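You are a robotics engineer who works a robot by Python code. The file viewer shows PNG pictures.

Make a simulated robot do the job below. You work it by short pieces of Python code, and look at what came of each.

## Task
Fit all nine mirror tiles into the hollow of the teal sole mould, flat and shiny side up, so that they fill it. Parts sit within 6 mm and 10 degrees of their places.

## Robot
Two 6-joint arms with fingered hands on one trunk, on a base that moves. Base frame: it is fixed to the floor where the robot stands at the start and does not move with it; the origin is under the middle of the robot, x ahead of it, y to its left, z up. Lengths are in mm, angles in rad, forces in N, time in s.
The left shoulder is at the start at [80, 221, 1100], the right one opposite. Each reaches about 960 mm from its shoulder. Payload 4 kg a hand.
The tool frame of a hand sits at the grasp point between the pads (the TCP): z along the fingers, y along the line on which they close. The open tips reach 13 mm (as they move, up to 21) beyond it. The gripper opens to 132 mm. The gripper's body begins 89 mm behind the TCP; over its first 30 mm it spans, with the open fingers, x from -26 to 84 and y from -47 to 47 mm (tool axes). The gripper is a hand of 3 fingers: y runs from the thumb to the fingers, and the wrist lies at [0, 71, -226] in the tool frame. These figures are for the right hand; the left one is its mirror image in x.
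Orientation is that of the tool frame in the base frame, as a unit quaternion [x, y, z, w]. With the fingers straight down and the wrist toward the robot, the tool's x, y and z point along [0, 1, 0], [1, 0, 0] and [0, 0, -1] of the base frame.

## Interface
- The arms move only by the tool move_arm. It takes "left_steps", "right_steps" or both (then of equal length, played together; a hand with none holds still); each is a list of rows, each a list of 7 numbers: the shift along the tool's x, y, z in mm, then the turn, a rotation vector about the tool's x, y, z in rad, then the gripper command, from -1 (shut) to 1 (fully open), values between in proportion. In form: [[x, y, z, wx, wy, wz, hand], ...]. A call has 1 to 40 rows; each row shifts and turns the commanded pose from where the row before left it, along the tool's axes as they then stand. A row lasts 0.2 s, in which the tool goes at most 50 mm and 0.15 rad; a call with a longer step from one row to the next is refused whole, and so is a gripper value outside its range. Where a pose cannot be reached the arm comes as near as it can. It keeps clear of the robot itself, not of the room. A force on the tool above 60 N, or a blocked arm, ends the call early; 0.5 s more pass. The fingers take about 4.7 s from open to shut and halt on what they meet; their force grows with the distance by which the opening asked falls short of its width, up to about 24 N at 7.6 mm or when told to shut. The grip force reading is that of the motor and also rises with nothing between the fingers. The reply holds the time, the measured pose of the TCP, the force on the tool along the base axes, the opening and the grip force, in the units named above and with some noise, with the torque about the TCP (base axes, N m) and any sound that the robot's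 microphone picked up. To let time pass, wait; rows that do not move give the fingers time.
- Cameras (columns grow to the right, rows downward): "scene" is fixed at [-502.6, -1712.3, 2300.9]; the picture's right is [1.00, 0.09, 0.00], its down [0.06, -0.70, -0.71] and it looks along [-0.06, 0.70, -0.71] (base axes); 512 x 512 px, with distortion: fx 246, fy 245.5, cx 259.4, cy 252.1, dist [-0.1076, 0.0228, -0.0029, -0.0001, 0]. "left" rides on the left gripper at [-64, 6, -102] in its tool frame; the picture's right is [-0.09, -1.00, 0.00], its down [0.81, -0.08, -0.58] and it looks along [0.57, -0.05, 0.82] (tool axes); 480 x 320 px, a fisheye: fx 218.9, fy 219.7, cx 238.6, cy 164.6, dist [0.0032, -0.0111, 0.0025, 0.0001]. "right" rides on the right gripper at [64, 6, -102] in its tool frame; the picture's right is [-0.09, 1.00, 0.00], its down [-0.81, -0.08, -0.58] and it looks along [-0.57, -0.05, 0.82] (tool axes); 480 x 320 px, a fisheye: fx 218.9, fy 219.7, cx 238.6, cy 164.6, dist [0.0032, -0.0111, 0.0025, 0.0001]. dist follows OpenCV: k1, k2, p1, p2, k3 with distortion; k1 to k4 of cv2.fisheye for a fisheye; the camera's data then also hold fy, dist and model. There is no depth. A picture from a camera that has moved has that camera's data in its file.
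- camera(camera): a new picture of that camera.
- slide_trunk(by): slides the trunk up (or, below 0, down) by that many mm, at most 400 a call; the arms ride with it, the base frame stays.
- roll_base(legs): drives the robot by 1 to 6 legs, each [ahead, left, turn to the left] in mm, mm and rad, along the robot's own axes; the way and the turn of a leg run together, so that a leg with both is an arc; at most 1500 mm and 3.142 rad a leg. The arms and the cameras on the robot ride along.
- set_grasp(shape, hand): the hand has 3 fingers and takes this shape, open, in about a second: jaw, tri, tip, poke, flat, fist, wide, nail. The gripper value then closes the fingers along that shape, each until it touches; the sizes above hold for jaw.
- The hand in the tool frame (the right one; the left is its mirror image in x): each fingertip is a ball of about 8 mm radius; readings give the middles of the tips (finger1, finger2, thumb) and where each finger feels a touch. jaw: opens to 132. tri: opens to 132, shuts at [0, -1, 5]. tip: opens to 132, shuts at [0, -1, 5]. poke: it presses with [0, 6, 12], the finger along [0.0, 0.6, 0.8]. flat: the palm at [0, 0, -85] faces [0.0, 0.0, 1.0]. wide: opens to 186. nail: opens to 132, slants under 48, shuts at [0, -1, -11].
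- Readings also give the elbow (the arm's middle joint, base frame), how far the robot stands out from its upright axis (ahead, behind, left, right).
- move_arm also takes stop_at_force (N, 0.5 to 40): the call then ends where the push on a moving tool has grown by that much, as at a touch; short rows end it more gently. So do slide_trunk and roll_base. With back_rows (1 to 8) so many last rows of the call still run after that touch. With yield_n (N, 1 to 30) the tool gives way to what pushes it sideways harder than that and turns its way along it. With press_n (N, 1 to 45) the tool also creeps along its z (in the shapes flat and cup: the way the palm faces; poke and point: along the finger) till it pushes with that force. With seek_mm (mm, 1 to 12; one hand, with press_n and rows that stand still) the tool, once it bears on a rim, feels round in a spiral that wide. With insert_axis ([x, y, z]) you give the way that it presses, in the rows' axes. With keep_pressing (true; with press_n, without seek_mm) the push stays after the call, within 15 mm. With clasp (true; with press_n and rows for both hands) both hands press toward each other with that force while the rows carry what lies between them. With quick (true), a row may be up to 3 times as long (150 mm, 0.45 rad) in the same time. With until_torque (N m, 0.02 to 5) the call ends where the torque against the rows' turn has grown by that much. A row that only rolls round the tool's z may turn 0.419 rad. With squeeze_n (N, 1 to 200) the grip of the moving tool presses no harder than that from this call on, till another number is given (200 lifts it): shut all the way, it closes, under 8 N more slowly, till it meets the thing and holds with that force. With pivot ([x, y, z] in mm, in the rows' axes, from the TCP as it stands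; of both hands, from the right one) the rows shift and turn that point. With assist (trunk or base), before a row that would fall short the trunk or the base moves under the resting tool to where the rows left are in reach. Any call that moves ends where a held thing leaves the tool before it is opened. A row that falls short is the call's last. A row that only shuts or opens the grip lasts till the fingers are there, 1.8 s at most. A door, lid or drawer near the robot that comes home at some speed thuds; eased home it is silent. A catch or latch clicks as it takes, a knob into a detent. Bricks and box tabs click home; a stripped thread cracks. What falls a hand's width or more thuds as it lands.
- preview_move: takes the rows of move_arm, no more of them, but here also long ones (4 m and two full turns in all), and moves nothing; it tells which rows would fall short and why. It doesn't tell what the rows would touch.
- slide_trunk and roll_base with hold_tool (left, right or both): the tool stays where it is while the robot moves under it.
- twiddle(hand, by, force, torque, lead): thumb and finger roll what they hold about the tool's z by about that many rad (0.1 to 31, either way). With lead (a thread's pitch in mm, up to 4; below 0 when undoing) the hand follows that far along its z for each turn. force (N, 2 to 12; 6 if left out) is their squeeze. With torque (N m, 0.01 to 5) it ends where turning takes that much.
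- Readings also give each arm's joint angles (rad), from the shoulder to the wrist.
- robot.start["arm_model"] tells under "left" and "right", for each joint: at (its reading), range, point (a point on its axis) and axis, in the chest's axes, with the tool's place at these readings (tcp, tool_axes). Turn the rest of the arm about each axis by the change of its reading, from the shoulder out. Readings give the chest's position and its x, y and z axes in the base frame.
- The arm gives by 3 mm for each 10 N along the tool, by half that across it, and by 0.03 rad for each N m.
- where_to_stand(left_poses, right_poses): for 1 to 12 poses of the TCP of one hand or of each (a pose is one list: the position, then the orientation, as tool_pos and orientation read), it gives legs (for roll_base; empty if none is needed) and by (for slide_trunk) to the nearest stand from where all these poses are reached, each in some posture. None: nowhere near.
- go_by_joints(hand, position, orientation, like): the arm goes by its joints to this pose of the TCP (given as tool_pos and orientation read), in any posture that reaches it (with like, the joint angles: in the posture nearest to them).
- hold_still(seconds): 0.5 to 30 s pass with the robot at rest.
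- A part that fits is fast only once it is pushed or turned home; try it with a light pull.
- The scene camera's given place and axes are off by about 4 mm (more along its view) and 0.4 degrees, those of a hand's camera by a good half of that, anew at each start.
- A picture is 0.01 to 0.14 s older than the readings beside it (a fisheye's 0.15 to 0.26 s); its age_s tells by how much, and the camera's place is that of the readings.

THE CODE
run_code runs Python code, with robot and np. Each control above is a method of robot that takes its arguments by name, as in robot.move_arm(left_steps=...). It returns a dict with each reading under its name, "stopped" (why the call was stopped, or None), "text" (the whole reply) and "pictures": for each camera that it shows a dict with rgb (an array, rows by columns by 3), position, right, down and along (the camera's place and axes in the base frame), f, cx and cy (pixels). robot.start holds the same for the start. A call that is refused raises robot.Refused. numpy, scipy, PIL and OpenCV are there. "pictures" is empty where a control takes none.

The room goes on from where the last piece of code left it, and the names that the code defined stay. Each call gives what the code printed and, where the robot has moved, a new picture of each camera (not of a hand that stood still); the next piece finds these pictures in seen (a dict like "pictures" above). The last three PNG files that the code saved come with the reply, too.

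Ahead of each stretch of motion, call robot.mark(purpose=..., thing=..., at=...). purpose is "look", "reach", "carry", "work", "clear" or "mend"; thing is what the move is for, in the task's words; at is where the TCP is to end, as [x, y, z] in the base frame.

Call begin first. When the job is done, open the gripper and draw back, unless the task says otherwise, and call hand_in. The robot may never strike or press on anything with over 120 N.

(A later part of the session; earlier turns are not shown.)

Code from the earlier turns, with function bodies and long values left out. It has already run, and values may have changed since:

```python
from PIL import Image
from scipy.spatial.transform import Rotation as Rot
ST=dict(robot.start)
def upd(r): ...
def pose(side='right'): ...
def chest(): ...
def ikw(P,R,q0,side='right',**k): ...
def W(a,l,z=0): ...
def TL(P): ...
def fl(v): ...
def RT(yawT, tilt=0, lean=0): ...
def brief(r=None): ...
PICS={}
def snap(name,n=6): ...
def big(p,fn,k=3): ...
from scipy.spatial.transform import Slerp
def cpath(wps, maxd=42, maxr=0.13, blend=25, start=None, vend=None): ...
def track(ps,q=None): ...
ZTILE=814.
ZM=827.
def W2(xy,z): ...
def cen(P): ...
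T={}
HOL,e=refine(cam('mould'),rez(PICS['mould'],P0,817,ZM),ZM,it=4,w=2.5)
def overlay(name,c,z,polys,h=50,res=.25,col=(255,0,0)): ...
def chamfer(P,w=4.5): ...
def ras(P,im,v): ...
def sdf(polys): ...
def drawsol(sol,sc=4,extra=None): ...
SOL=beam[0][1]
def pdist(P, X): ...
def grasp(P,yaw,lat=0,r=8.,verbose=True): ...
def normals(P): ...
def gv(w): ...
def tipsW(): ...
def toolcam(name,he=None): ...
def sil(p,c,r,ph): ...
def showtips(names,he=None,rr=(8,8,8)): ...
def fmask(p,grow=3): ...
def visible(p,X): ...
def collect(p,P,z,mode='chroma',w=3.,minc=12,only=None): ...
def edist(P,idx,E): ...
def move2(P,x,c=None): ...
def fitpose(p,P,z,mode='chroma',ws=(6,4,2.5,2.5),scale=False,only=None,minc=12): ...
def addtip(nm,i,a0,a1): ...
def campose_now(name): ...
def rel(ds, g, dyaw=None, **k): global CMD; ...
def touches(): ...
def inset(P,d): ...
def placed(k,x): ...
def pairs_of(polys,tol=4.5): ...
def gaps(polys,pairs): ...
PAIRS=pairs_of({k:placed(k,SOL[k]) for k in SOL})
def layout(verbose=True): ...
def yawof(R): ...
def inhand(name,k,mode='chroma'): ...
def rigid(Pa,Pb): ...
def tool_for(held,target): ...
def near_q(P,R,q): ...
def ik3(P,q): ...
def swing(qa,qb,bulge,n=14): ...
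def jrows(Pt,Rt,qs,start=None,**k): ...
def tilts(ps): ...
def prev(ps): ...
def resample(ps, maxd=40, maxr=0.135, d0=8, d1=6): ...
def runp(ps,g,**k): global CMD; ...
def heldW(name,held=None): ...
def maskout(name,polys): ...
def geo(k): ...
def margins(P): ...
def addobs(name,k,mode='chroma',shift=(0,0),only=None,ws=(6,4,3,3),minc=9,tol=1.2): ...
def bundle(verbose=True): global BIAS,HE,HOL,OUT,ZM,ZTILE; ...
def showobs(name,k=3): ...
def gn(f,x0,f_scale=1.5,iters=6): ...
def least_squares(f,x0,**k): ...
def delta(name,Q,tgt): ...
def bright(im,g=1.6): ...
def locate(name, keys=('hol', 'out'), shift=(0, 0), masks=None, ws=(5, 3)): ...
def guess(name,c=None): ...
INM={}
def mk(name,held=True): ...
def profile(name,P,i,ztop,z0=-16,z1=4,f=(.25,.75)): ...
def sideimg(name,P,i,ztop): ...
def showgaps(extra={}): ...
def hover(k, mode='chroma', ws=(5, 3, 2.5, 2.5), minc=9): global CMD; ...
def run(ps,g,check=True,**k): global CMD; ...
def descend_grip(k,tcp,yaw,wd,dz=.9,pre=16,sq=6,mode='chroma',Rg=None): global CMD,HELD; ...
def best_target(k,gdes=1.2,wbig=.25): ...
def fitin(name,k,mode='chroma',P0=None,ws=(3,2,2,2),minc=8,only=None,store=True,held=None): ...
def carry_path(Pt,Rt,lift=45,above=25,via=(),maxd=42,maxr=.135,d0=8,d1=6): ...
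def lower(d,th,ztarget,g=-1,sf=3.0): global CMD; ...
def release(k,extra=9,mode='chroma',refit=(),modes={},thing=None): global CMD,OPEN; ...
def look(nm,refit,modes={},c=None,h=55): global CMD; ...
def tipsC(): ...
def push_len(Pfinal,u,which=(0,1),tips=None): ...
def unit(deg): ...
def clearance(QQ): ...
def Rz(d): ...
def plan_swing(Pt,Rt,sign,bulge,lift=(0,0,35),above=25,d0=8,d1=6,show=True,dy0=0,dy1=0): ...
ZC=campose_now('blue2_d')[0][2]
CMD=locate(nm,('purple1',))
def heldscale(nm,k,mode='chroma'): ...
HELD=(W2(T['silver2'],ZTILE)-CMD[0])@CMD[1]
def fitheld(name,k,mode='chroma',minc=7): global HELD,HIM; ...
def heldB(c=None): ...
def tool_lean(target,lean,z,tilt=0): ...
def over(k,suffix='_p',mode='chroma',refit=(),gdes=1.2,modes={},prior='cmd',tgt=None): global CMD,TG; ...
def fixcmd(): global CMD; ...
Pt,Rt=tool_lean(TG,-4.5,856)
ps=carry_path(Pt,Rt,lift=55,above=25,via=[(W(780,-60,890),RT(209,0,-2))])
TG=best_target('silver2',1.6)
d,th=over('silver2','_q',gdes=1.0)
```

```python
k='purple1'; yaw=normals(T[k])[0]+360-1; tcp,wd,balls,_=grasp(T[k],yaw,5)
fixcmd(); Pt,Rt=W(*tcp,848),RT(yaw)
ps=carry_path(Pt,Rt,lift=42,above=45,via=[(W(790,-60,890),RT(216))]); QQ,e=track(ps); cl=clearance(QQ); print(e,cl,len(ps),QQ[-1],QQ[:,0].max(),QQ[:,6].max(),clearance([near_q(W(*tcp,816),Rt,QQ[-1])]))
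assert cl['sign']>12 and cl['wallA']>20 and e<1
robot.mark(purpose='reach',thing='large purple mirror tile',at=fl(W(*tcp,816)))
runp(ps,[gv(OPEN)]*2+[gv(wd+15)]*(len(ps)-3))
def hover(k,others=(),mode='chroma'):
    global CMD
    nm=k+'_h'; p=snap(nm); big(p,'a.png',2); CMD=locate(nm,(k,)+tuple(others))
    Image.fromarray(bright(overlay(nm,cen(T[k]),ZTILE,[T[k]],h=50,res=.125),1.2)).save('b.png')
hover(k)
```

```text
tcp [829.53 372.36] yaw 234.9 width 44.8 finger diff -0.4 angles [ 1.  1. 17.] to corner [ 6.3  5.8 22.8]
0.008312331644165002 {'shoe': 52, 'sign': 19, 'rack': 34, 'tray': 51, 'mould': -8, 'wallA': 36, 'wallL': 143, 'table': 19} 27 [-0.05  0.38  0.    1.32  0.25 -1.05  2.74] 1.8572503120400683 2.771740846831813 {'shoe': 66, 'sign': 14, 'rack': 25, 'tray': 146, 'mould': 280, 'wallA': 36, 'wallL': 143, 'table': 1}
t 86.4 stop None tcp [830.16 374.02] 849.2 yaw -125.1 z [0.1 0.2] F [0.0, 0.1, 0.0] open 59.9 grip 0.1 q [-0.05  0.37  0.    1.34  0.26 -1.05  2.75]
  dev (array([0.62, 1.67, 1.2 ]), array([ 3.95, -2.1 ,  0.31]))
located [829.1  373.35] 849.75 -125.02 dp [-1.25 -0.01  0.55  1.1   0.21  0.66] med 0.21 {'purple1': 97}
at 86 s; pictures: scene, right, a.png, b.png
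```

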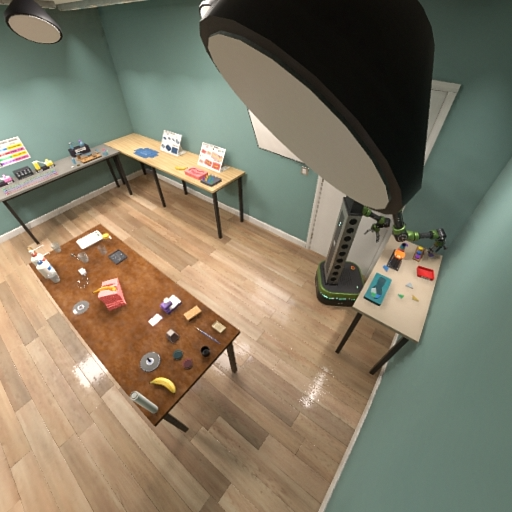

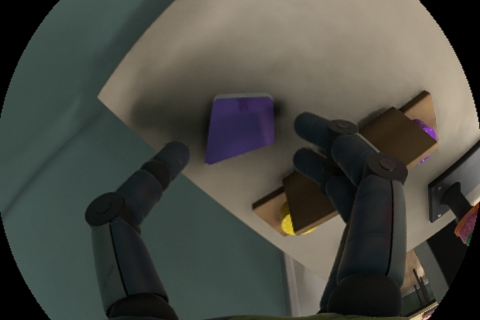

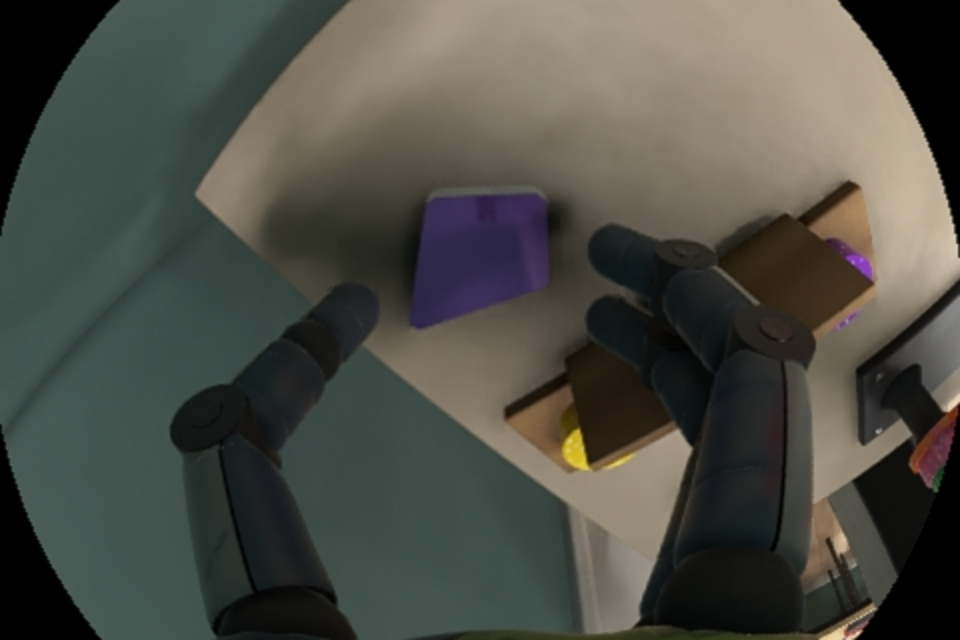

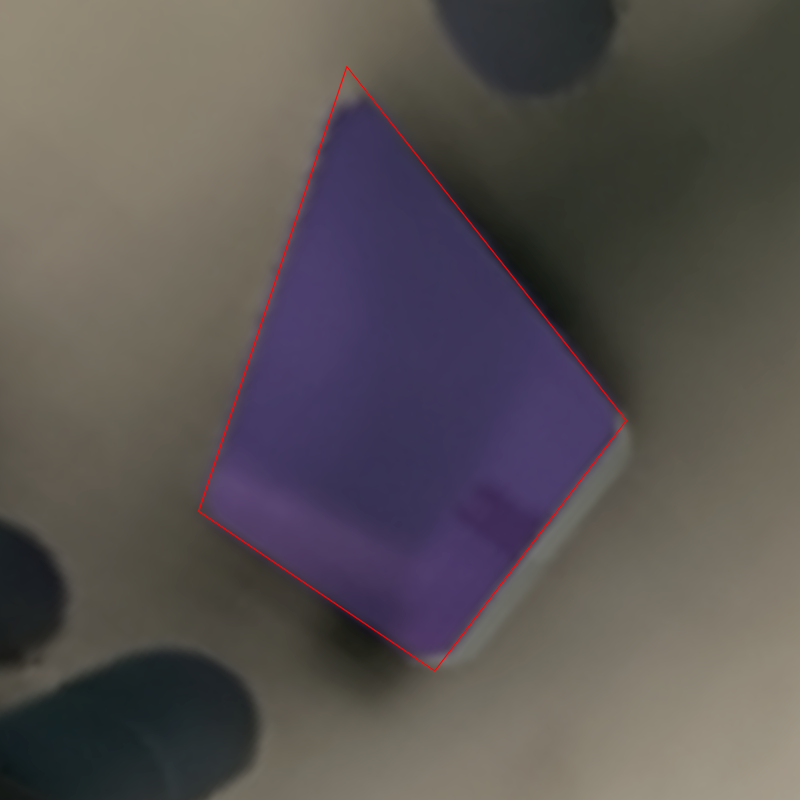

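```python
def descend_grip(k,tcp,yaw,wd,dz=.7,pre=15,sq=6,mode='chroma',others=(),Rg=None):
    global CMD,HELD
    Rg=RT(yaw) if Rg is None else Rg; z1=ZC+dz; ps=[CMD]
    sl=Slerp([0,1],Rot.from_matrix([CMD[1],Rg]))
    for u,v in [(.15,.35),(.42,.8),(.68,1),(.87,1),(.96,1),(1,1)]:
        P=CMD[0]+(W(*tcp,z1+2)-CMD[0])*np.array([v,v,u]); ps.append((P,sl(v).as_matrix()))
    run(ps,gv(wd+pre)); CMD=ps[-1]
    nm=k+'_d'; snap(nm,4); guess(nm); PICS[nm]['mask']=fmask(PICS[nm],0); CMD=locate(nm,(k,)+tuple(others))
    d=np.r_[tcp-TL(CMD[0]),z1-CMD[0][2]]; print('last shift',d)
    assert np.abs(d).max()<5
    rel([d*.5,d*.5,(0,0,0),(0,0,0)],[gv(wd+pre-4),gv(wd+pre-8),-1,-1],squeeze_n=sq); touches()
    nm=k+'_g'; p=snap(nm,4); guess(nm); big(p,'a.png',2)
    HELD=(W2(T[k],ZTILE)-CMD[0])@CMD[1]; fitheld(nm,k,mode); print('tool z of top',HELD[0,2])
    Image.fromarray(HIM).save('b.png')
tcp,wd,balls,_=grasp(T[k],yaw,4)
descend_grip(k,tcp,yaw,wd,sq=7)
```

```text
tcp [828.79 373.04] yaw 234.9 width 45.2 finger diff -0.4 angles [ 1.  1. 17.] to corner [ 7.3  4.8 23.8]
t 87.9 stop None tcp [827.59 371.35] 818.9 yaw -125.1 z [-0.5 -0.1] F [0.2, -0.1, 0.5] open 59.9 grip 0.1 q [-0.05  0.37  0.    1.25  0.27 -0.98  2.72]
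located [826.84 371.23] 819.94 -125.01 dp [-0.7   0.3   1.04  1.59 -0.1   0.81] med 0.22 {'purple1': 97}
last shift [ 1.96  1.81 -3.98]
t 89.8 stop None tcp [829.17 373.52] 815.2 yaw -125.1 z [-0.5 -0.1] F [0.0, -0.2, -0.4] open 40.9 grip 6.9 q [-0.05  0.38  0.    1.23  0.27 -0.96  2.72]
{'right_touch': [[11.0, 22.2, 6.7], [-11.7, 22.7, 5.3], [-2.5, -21.5, 4.3]]} [[12.1, 28.9, 4.3], [-11.2, 29.0, 5.2], [0.0, -28.4, 3.9]] [0.0, 0.0, -0.02]
held shift [ 0.74 -1.54  0.85] [ 5 20 21 31] 0.11 scale 0.007
tool z of top 3.513027699041114
at 90 s; pictures: scene, right, a.png, b.png
```

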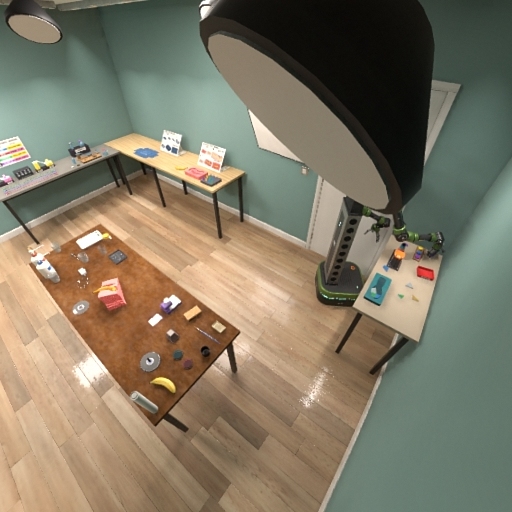

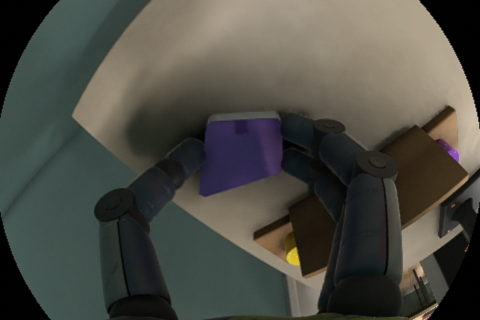

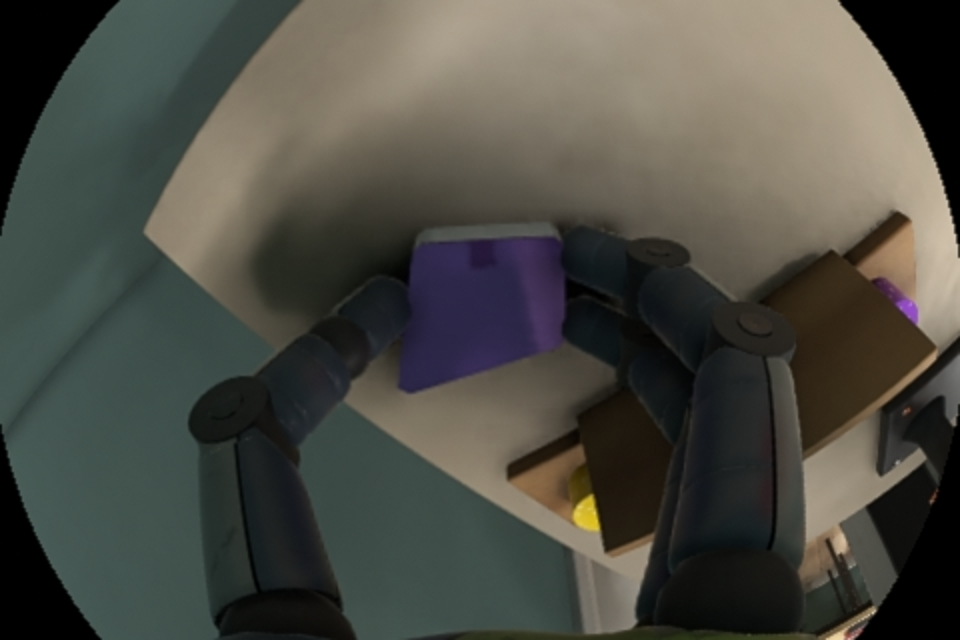

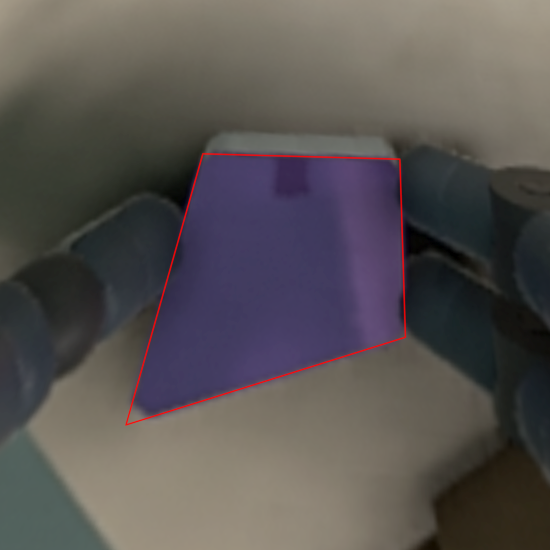

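```python
HELD[:,2]=3.0; fitheld('purple1_g','purple1')
def solm(P,R):
    c,C=chest(); d=C.T@(np.array(P)-c)-np.array([78,-220,0]); az=-np.arctan2(d[1],d[0]); best=None
    for q5,q6,q7 in [(-.5,-1,-2.3),(.5,-1,2.3),(0,-1.7,0),(.6,-1.6,1),(-.6,-1.6,-1)]:
        q,e=ikw(P,R,[np.clip(az,-1.8,1.8),.2,0,1.2,q5,q6,q7],it=40)
        if e<.5 and q[5]<0: return q
poses={'purple1 pl':((565,-336),843,275,-7),'green2 pick':(cen(T['green2']),816,165,0),'green2 hov':(cen(T['green2']),850,165,0),'green2 pl':((562,-303),844,314,-10),'green2 pl0':((562,-303),848,314,0),
'yellow pick':(cen(T['yellow']),816,245,0),'yellow pl':((527,-287),844,131,10),'purple2 pick':((592,372),816,272,0),'purple2 pl':((541,-190),838,299,0),'purple2 pl4':((541,-190),838,299,4),
'silver1 pick':(cen(T['silver1']),816,36,0),'silver1 pl':((558,-216),840,238,3),'blue1 pick':(cen(T['blue1']),816,0,0),'blue1 pl':((542,-258),838,182,0)}
for n_,(xy,z,yw,ln) in poses.items():
    print(n_)
    for up in (120,150,180): print('    ',up,solm(W(*xy,z-up),RT(yw,0,ln)))
```

```text
held shift [ 0.06  0.34 -0.07] [ 5 20 21 31] 0.09 scale 0.002
purple1 pl
     120 [ 1.66  0.2   0.    1.23  0.23 -1.96  0.42]
     150 [ 1.66  0.23  0.    1.1   0.22 -1.86  0.39]
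     180 [ 1.66  0.27  0.    0.94  0.21 -1.75  0.37]
green2 pick
     120 [ 1.29  0.04  0.    1.33  0.43 -0.77  2.46]
     150 [ 1.29  0.07  0.    1.2   0.47 -0.68  2.4 ]
     180 [ 1.29  0.11  0.    1.05  0.55 -0.59  2.31]
green2 hov
     120 [ 1.29  0.01  0.    1.46  0.39 -0.87  2.52]
     150 [ 1.29  0.03  0.    1.35  0.42 -0.78  2.47]
     180 [ 1.29  0.06  0.    1.22  0.47 -0.69  2.41]
green2 pl
     120 [ 1.57  0.08  0.    1.38 -0.11 -1.98 -0.22]
     150 [ 1.57  0.11  0.    1.27 -0.1  -1.89 -0.21]
     180 [ 1.57  0.14  0.    1.13 -0.1  -1.79 -0.2 ]
green2 pl0
     120 None
     150 [ 1.55  0.23  0.    1.09 -0.13 -2.01 -0.19]
     180 [ 1.55  0.28  0.    0.93 -0.12 -1.89 -0.18]
yellow pick
     120 [ 1.17  0.47  0.    0.72  0.7  -1.39  1.19]
     150 [ 1.17  0.6   0.    0.38  0.74 -1.23  1.05]
     180 None
yellow pl
     120 [ 1.75 -0.34  0.    1.72  0.46 -0.59  2.53]
     150 [ 1.75 -0.31  0.    1.61  0.53 -0.51  2.46]
     180 [ 1.75 -0.28  0.    1.49  0.62 -0.44  2.35]
purple2 pick
     120 [-0.33 -0.    0.    1.38  0.57 -0.89  2.17]
     150 [-0.33  0.03  0.    1.25  0.62 -0.81  2.1 ]
     180 [-0.33  0.07  0.    1.1   0.68 -0.73  2.01]
purple2 pl
     120 None
     150 None
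     180 [ 1.47 -0.03  0.    1.28  0.11 -1.95  0.16]
purple2 pl4
     120 None
     150 None
     180 [ 1.48  0.02  0.    1.21  0.11 -1.99  0.16]
silver1 pick
     120 [ 0.74  0.24  0.    1.07 -0.5  -1.81 -0.8 ]
     150 [ 0.74  0.29  0.    0.91 -0.49 -1.7  -0.75]
     180 [ 0.74  0.36  0.    0.69 -0.48 -1.58 -0.68]
silver1 pl
     120 [ 1.68 -0.09  0.    1.53  0.64 -1.83  1.06]
     150 [ 1.68 -0.07  0.    1.41  0.63 -1.76  1.  ]
     180 [ 1.68 -0.03  0.    1.28  0.62 -1.68  0.95]
blue1 pick
     120 None
     150 [ 0.85 -0.03  0.    1.32 -0.19 -1.95 -0.29]
     180 [ 0.85  0.01  0.    1.17 -0.19 -1.86 -0.27]
blue1 pl
     120 [ 1.77 -0.2   0.    1.64  0.69 -1.26  1.74]
     150 [ 1.77 -0.18  0.    1.53  0.71 -1.19  1.68]
     180 [ 1.77 -0.14  0.    1.4   0.74 -1.12  1.62]
at 90 s; pictures: none, as the robot has not moved
```

```python
N_=placed(k,SOL[k]); TG=N_+np.array([-.6,3.8]); showgaps({k:TG}); print('corner9 to wall', [(-edist(HOL,np.array([j]*len(TG)),TG)).round(1) for j in (8,9)])
Pt,Rt=tool_lean(TG,-7,856)
robot.mark(purpose='carry',thing='large purple mirror tile',at=fl(Pt-[0,0,13]))
r=upd(robot.slide_trunk(by=135)); brief(); touches(); CMD=pose(); print(ST['chest position'])
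assert not r['stopped'] and ST['right_opening']>35
ps=resample(cpath([(W(790,-60,915),RT(240,0,-4)),(W(660,-260,895),RT(258,0,-7)),(Pt+[0,0,18],Rt),(Pt,Rt)],6,.02,20,start=CMD),42,.135,10,6)
QQ,e=track(ps); cl=clearance(QQ); print(e,cl,len(ps),QQ[-1],QQ.max(0),QQ.min(0))
assert e<1 and min(cl.values())>3
runp(ps,-1); touches()
d,th=over(k,refit=['silver2'],modes={'silver2':'rgb'},prior='read',tgt=TG)
```

```text
silver2/hol3 [0.9 1.4]; silver2/purple1 [1.4 2.1]; silver2/green1 [0.2 0.4]; purple1/hol8 [1.4 1.4]; purple1/blue2 [3.2 3.8]; blue2/hol7 [1.7 1.4]; blue2/hol6 [2.3 2.3]; blue2/green1 [0.2 0. ]; green1/hol5 [1.2 1.2]; green1/hol4 [1.2 1.5]
corner9 to wall [array([37. ,  1.4,  1.4, 56.1]), array([48.5, 14.8, -0.1, 45.3])]
t 92.1 stop None tcp [829.79 373.67] 948.8 yaw -125.1 z [-0.5 -0.1] F [0.7, -1.1, 0.5] open 40.9 grip 7.4 q [-0.05  0.38  0.    1.23  0.27 -0.96  2.72]
{'right_touch': [[10.5, 22.9, 5.6], [-11.7, 23.2, 4.8], [-2.7, -22.2, 4.6]]} [[12.1, 28.9, 4.3], [-11.2, 29.0, 5.2], [0.0, -28.4, 3.9]] [-0.01, 0.0, 0.01]
[240.8, 41.1, 1534.3]
0.02340210199611143 {'shoe': 129, 'sign': 73, 'rack': 93, 'tray': 78, 'mould': 6, 'wallA': 34, 'wallL': 141, 'table': 37} 24 [ 1.66  0.2   0.    1.23  0.23 -1.96  0.42] [ 1.66  0.38  0.    1.59  0.62 -0.96  2.71] [-0.05  0.06  0.    1.22  0.23 -2.01  0.42]
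t 97.8 stop None tcp [ 564.01 -336.06] 854.5 yaw -85.4 z [ 0.6 -7. ] F [0.2, -0.8, 0.1] open 40.9 grip 7.2 q [ 1.67  0.19  0.    1.24  0.23 -1.96  0.42]
  dev (array([-1.07, -1.54, -1.5 ]), array([-0.96, -1.36, -3.14]))
{'right_touch': [[10.8, 22.2, 4.9], [-12.5, 23.1, 5.3], [-1.7, -21.5, 4.2]]} [[12.1, 28.9, 4.3], [-11.2, 29.0, 5.2], [0.0, -28.4, 3.9]] [0.0, 0.03, 0.0]
located [ 562.59 -336.12] 854.58 -85.56 dp [-1.23  0.7   0.08  4.61  0.72 -3.74] med 0.18 {'hol': 159, 'out': 129}
held shift [-0.06  0.07  0.43] [ 6 20 21 31] 0.11 scale -0.003
silver2 off its place [ 0.02 -0.95] 1.01 deg; scale -0.006 [21 10  0  4] 0.21
shift [2.44 1.44] turn -0.12
bottom over rim [20.1 19.9 15.2 13.4]
silver2/hol3 [0.7 1.2]; silver2/purple1 [-1.2 -0.4]; silver2/green1 [0.1 0.4]; purple1/hol8 [3.9 4. ]; purple1/blue2 [2.1 2.8]; blue2/hol7 [1.7 1.4]; blue2/hol6 [2.3 2.3]; blue2/green1 [0.2 0. ]; green1/hol5 [1.2 1.2]; green1/hol4 [1.2 1.5]
at 98 s; pictures: scene, right, left, a.png, b.png
```

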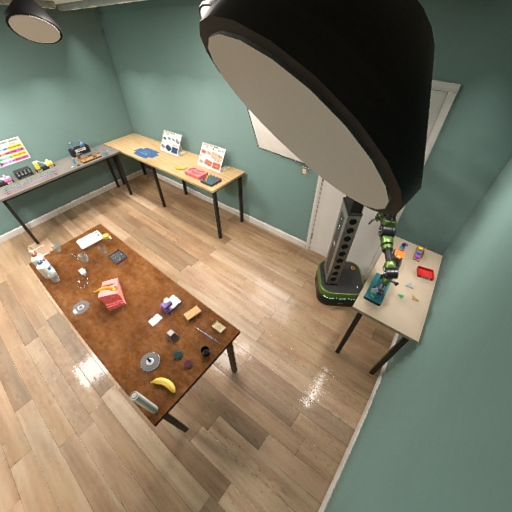

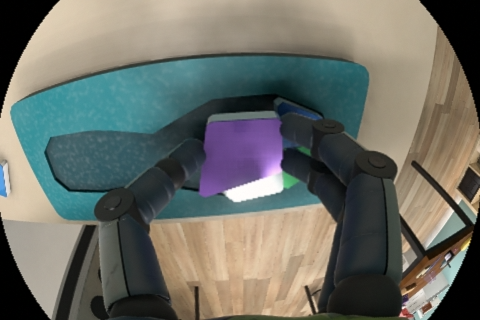

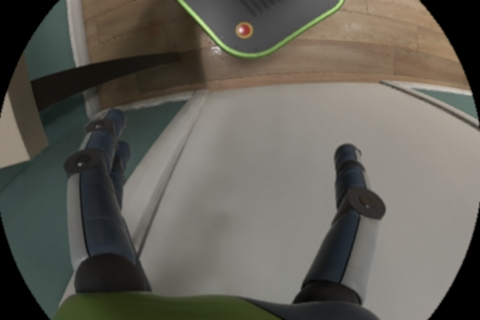

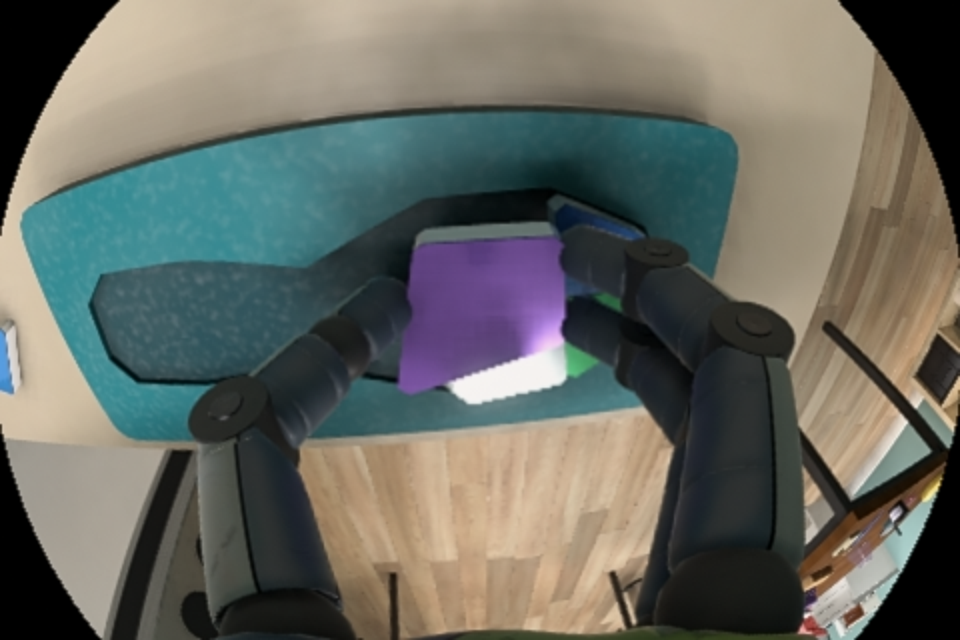

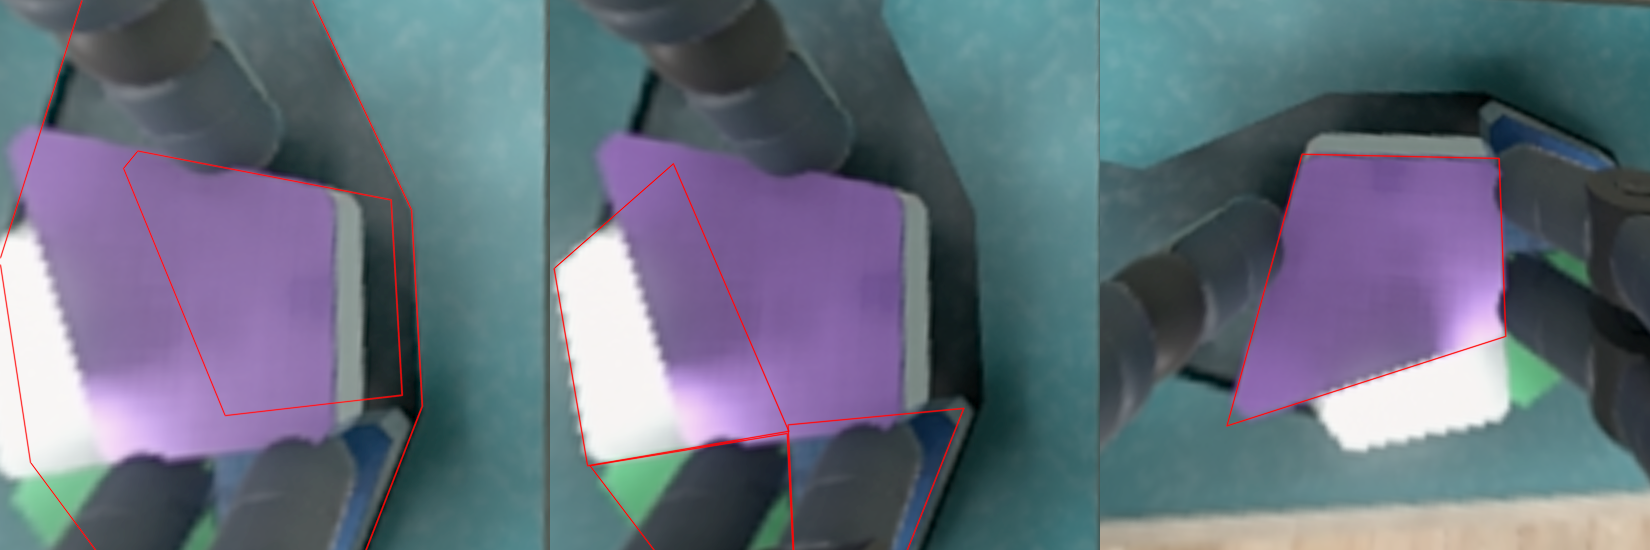

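```python
TG=N_+np.array([-.4,3.0]); d,th=delta('purple1_p',heldB()[0],TG)
rel([(d[0]*.5,d[1]*.5,-2),(d[0]*.5,d[1]*.5,-2)],-1,dyaw=[th/2]*2)
def relook(nm,k):
    global CMD
    p=snap(nm,4); guess(nm); CMD=locate(nm,masks=mk(nm)); Qb,zb=heldB(); d,th=delta(nm,Qb,TG); print('bottom over rim',zb.round(1)); 
    pl={**INM,k:Qb}; pr=[p for p in PAIRS if k in(p[0],p[2]) and p[0] in pl and (p[2]=='hol' or p[2] in pl)]; print([(p[2] if p[0]==k else p[0],g.round(1)) for p,g in zip(pr,gaps(pl,pr))])
    big(p,'a.png',2); Image.fromarray(bright(overlay(nm,cen(Qb),ZM,[HOL,chamfer(Qb)],h=55,res=.15))).save('b.png'); return d,th
d,th=relook('purple1_q',k)
assert np.abs(d).max()<2
lower(d,th,842.6); touches(); d,th=relook('purple1_r',k)
```

```text
shift [2.64 0.64] turn -0.12
t 98.5 stop None tcp [ 567.48 -334.83] 851.1 yaw -85.4 z [ 0.8 -7.1] F [0.0, 0.2, -0.7] open 40.9 grip 6.8 q [ 1.66  0.2   0.    1.22  0.23 -1.94  0.42]
located [ 566.74 -333.95] 851.84 -85.53 dp [-0.16  1.14  0.74  7.73  1.74 -3.44] med 0.17 {'hol': 164, 'out': 130}
shift [-1.51 -1.54] turn -0.14
bottom over rim [17.3 17.1 12.4 10.7]
[('silver2', array([3.4, 4.2])), ('hol', array([-0.4, -0.3])), ('blue2', array([3.9, 4.6]))]
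t 100.6 stop stopped in row 7 (right hand): the force on the tool changed by as much as was asked; the commanded pose now lies on the row's line, as far along as the tool got tcp [ 568.49 -334.55] 843.2 yaw -85.5 z [ 0.6 -7. ] F [0.6, -0.4, 0.2] open 40.9 grip 7.0 q [ 1.66  0.2   0.    1.19  0.23 -1.92  0.42]
{'right_touch': [[10.5, 22.8, 6.2], [-12.0, 24.3, 6.8], [-1.8, -21.7, 3.5]]} [[12.1, 28.9, 4.3], [-11.2, 29.0, 5.2], [0.0, -28.4, 3.9]] [-0.03, -0.02, 0.02]
located [ 566.97 -334.46] 842.55 -85.57 dp [-1.24  0.88 -0.65  3.48 -0.05 -1.41] med 0.17 {'hol': 150, 'out': 126}
shift [-1.76 -1.01] turn -0.11
bottom over rim [8.  7.9 3.1 1.3]
[('silver2', array([3.5, 4.3])), ('hol', array([-0.6, -0.5])), ('blue2', array([3.4, 4. ]))]
at 101 s; pictures: scene, right, a.png, b.png
```

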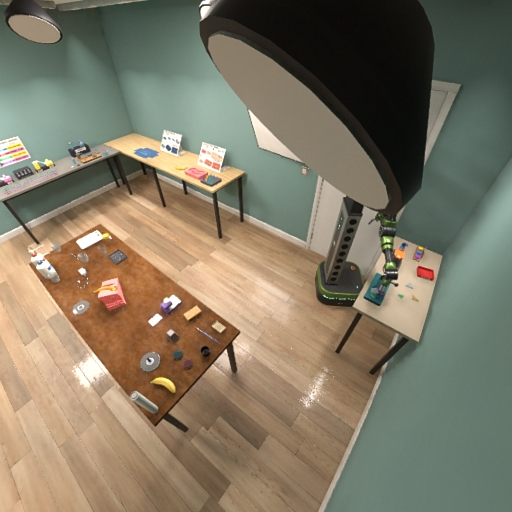

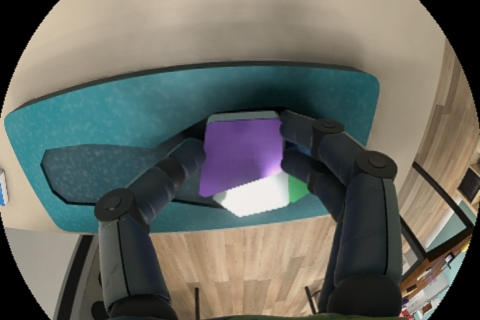

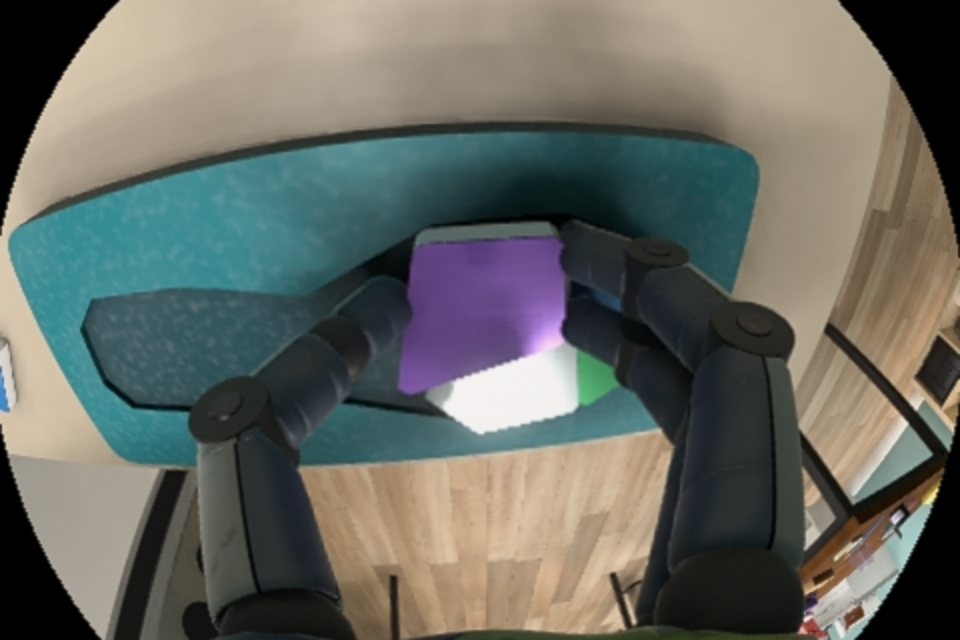

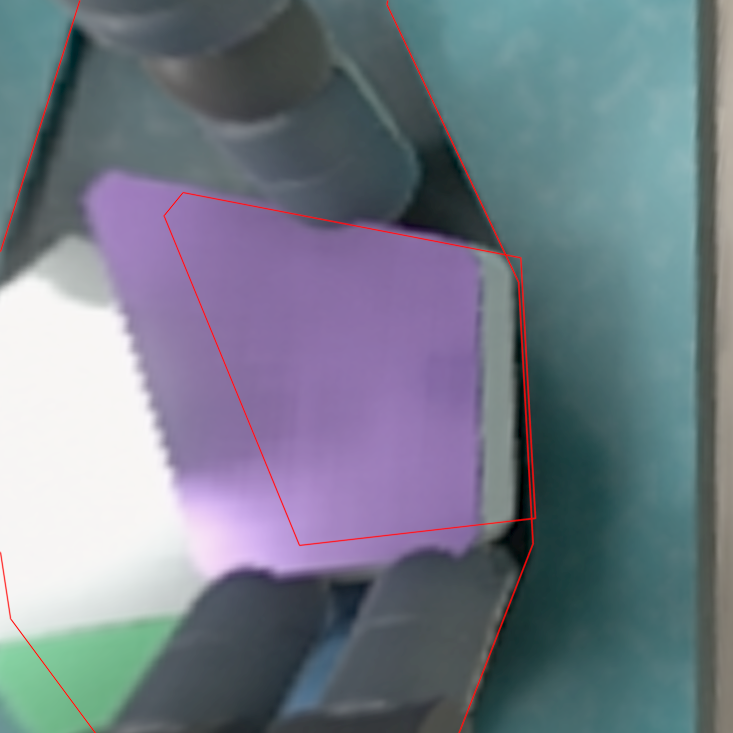

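```python
rel([(d[0]*.5,d[1]*.5,.4),(d[0]*.5,d[1]*.5,.1)],-1); d,th=relook('purple1_r2',k)
```

```text
t 101.4 stop None tcp [ 566.79 -335.97] 842.2 yaw -85.5 z [ 0.8 -7.1] F [0.7, 0.8, 0.0] open 40.9 grip 7.0 q [ 1.66  0.2   0.    1.19  0.23 -1.92  0.41]
located [ 565.9  -335.09] 842.66 -85.57 dp [-0.27  1.22  0.46  7.48  0.99 -1.51] med 0.18 {'hol': 173, 'out': 125}
shift [-0.68 -0.41] turn -0.11
bottom over rim [8.1 7.9 3.3 1.5]
[('silver2', array([2.2, 3.1])), ('hol', array([0.5, 0.6])), ('blue2', array([2.9, 3.5]))]
at 101 s; pictures: scene, a.png, b.png
```

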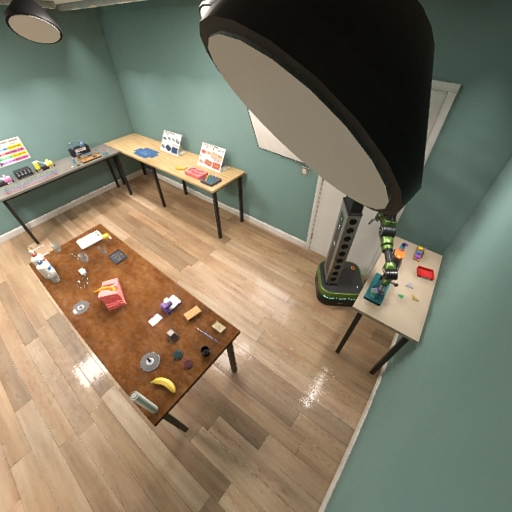

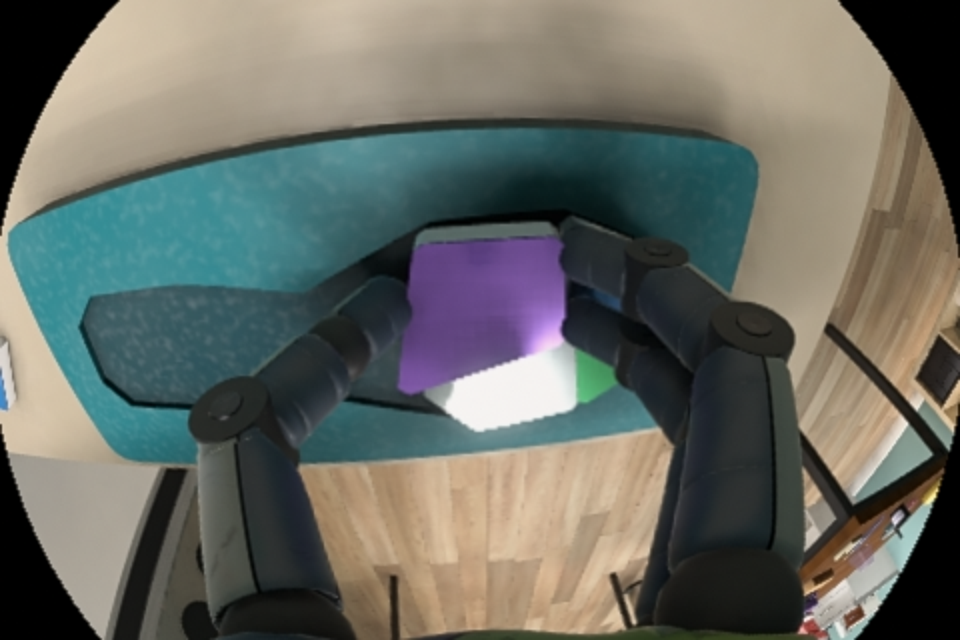

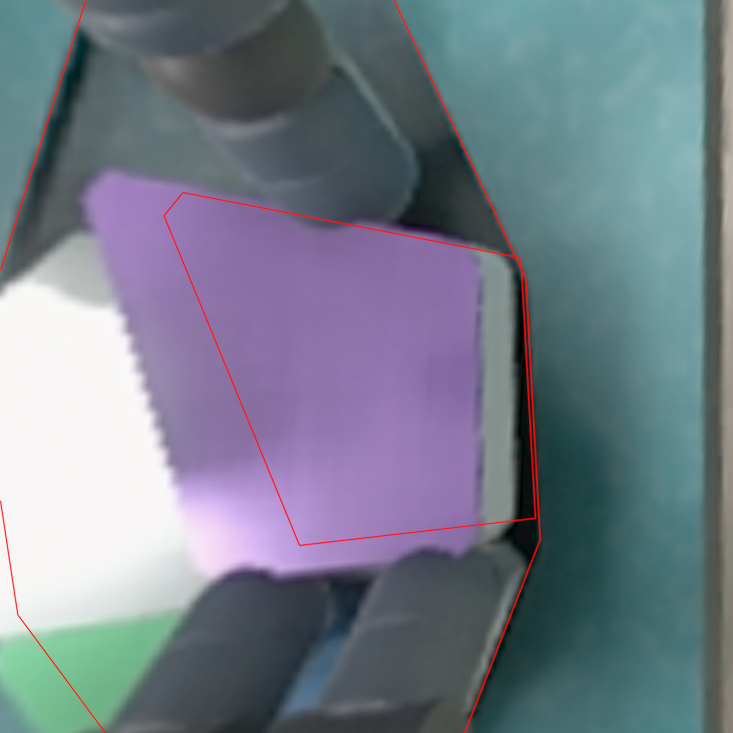

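```python
def release(k,extra=9,mode='chroma',refit=(),modes={},thing=None,pre=None):
    global CMD,OPEN
    robot.mark(purpose='clear',thing=thing or 'mirror tile',at=fl(CMD[0]))
    OPEN=ST['right_opening']+extra
    if pre is None: rel([(0,0,0)],gv(OPEN))
    else: rel([pre,(0,0,0),(0,0,0)],[-1,-1,gv(OPEN)])
    INM[k]=heldB()[0]
    look(k+'_s',[k]+list(refit),{**modes,k:mode})
release(k,extra=10,refit=['silver2'],modes={'silver2':'rgb'},thing='large purple mirror tile',pre=(-.5,-.4,.3)); print(tipsC())
```

```text
t 102.7 stop None tcp [ 564.15 -336.1 ] 844.2 yaw -85.5 z [ 0.8 -7.1] F [-0.4, -0.5, -0.6] open 49.3 grip 0.0 q [ 1.66  0.2   0.    1.19  0.23 -1.92  0.41]
located [ 564.6  -335.82] 842.97 -85.57 dp [ 0.54 -0.01 -1.23  7.09  0.85 -1.47] med 0.18 {'hol': 152, 'out': 124}
purple1 off its place [-0.28  2.94] 0.5 deg; scale -0.001 [18 20 29 31] 0.1
silver2 off its place [ 0.22 -1.17] 0.54 deg; scale -0.003 [21 17 31 14] 0.1
silver2/hol3 [0.9 1.2]; silver2/purple1 [1.7 1.9]; silver2/green1 [-0. -0.]; purple1/hol8 [1.  1.2]; purple1/blue2 [2.2 3.1]; blue2/hol7 [1.7 1.4]; blue2/hol6 [2.3 2.3]; blue2/green1 [0.2 0. ]; green1/hol5 [1.2 1.2]; green1/hol4 [1.2 1.5]
[[ 578.93 -368.01  841.5 ]
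 [ 555.01 -369.92  841.91]
 [ 561.91 -302.32  835.13]]
at 103 s; pictures: scene, right, a.png, b.png
```

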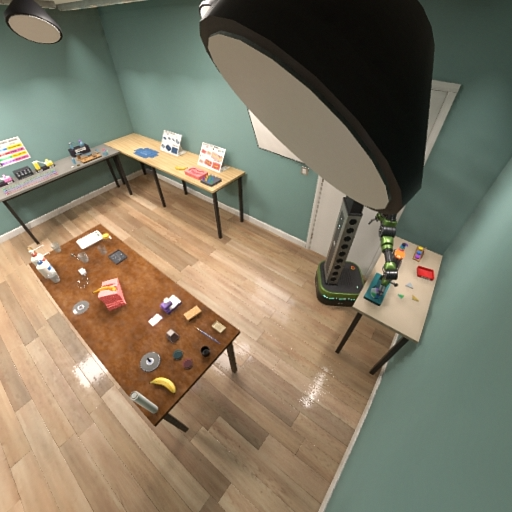

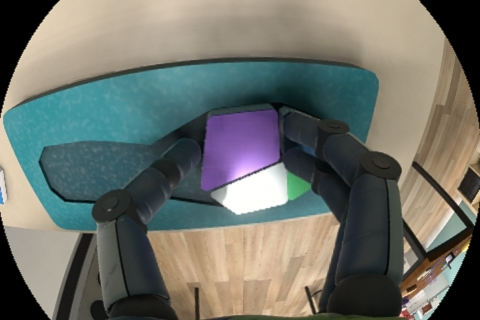

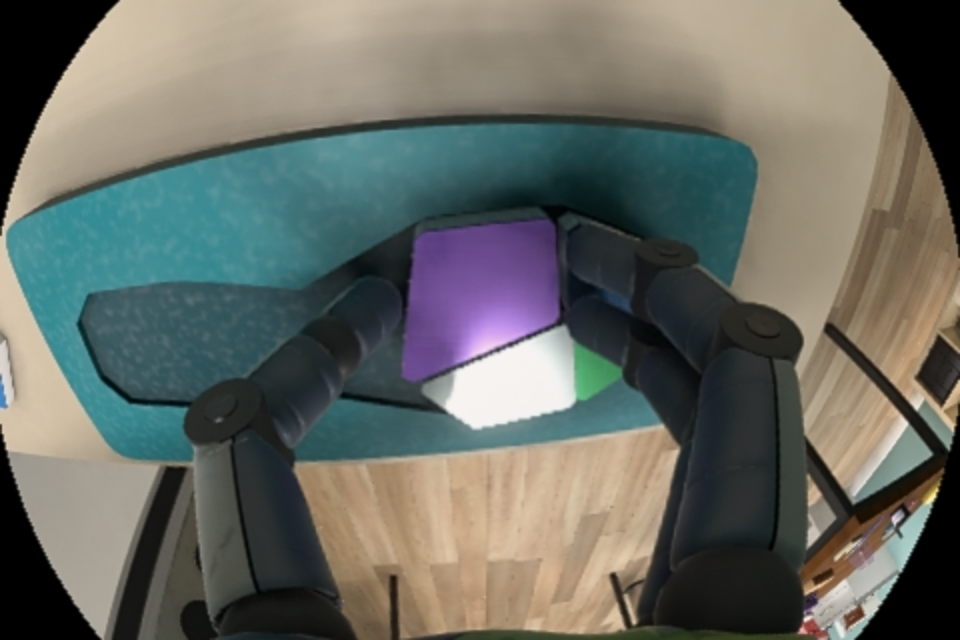

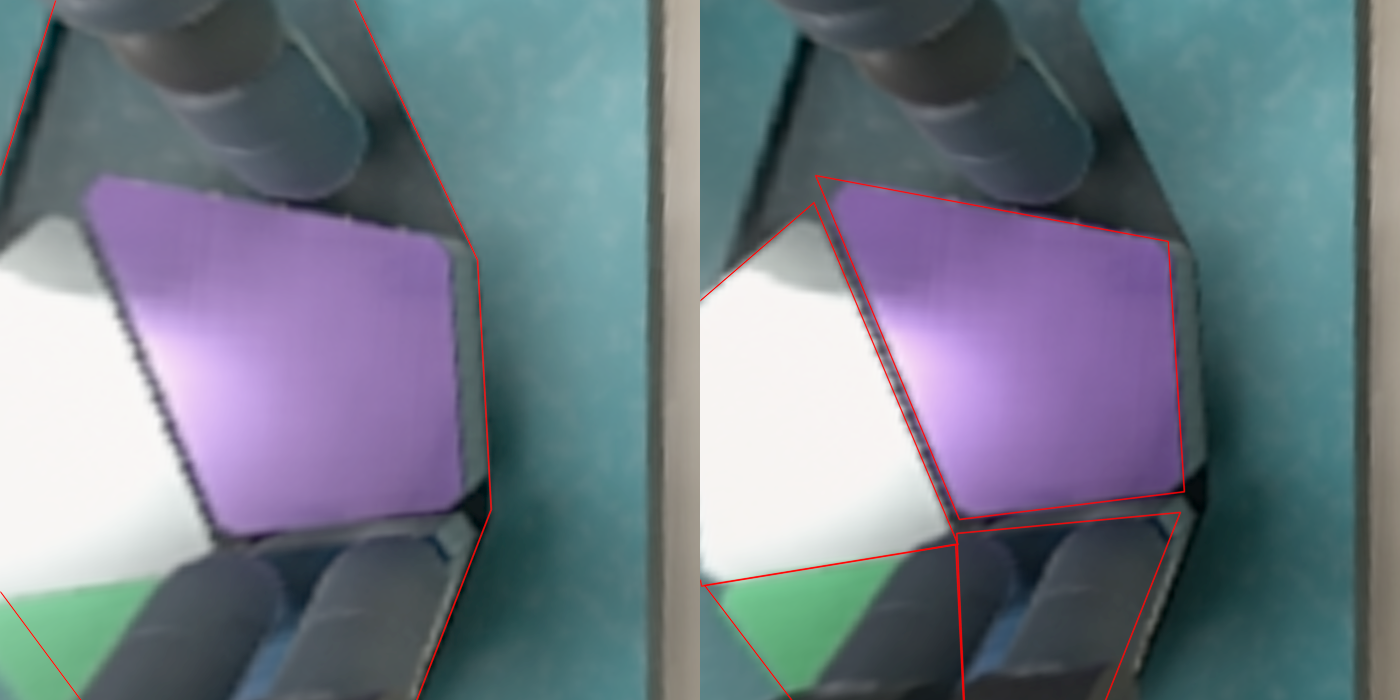

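```python
def push(k,u,Lp,thing,dz=0.,sf=3.0,g=None):
    global CMD
    robot.mark(purpose='work',thing=thing,at=fl(CMD[0]+W(*(u*Lp),dz)))
    fr=np.array([.12,.2,.2,.18,.14,.1,.06]); c0=CMD; p0=pose()[0]
    r=rel([(*(u*Lp*f_),dz*(i==0)) for i,f_ in enumerate(fr)],gv(OPEN) if g is None else g,stop_at_force=sf)
    if r['stopped']: CMD=(c0[0]+pose()[0]-p0,c0[1])
u=unit(-86); Pf=N_+[.2,-1.3]; print(push_len(INM[k],u,(2,))); Lp=push_len(Pf,u,(2,))[0]; print(Lp)
push(k,u,Lp,'large purple mirror tile')
look('purple1_t',['purple1','silver2'],{'silver2':'rgb'})
```

```text
[4.15]
8.3
t 104.5 stop None tcp [ 565.01 -343.11] 842.9 yaw -85.4 z [ 0.8 -7.1] F [0.3, 0.4, -0.3] open 50.0 grip 0.0 q [ 1.67  0.23  0.    1.16  0.22 -1.92  0.4 ]
located [ 564.36 -343.25] 842.93 -85.56 dp [-0.62  0.23  0.03  6.69  0.94 -3.72] med 0.16 {'hol': 154, 'out': 121}
purple1 off its place [-0.36 -0.32] 0.75 deg; scale 0.000 [18 20 24 31] 0.09
silver2 off its place [ 0.04 -1.3 ] 0.62 deg; scale -0.006 [21 20 31 14] 0.2
silver2/hol3 [0.7 1.1]; silver2/purple1 [0.7 0.7]; silver2/green1 [-0.2 -0.1]; purple1/hol8 [1.1 1.5]; purple1/blue2 [-1.1 -0.1]; blue2/hol7 [1.7 1.4]; blue2/hol6 [2.3 2.3]; blue2/green1 [0.2 0. ]; green1/hol5 [1.2 1.2]; green1/hol4 [1.2 1.5]
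at 105 s; pictures: scene, right, a.png, b.png
```

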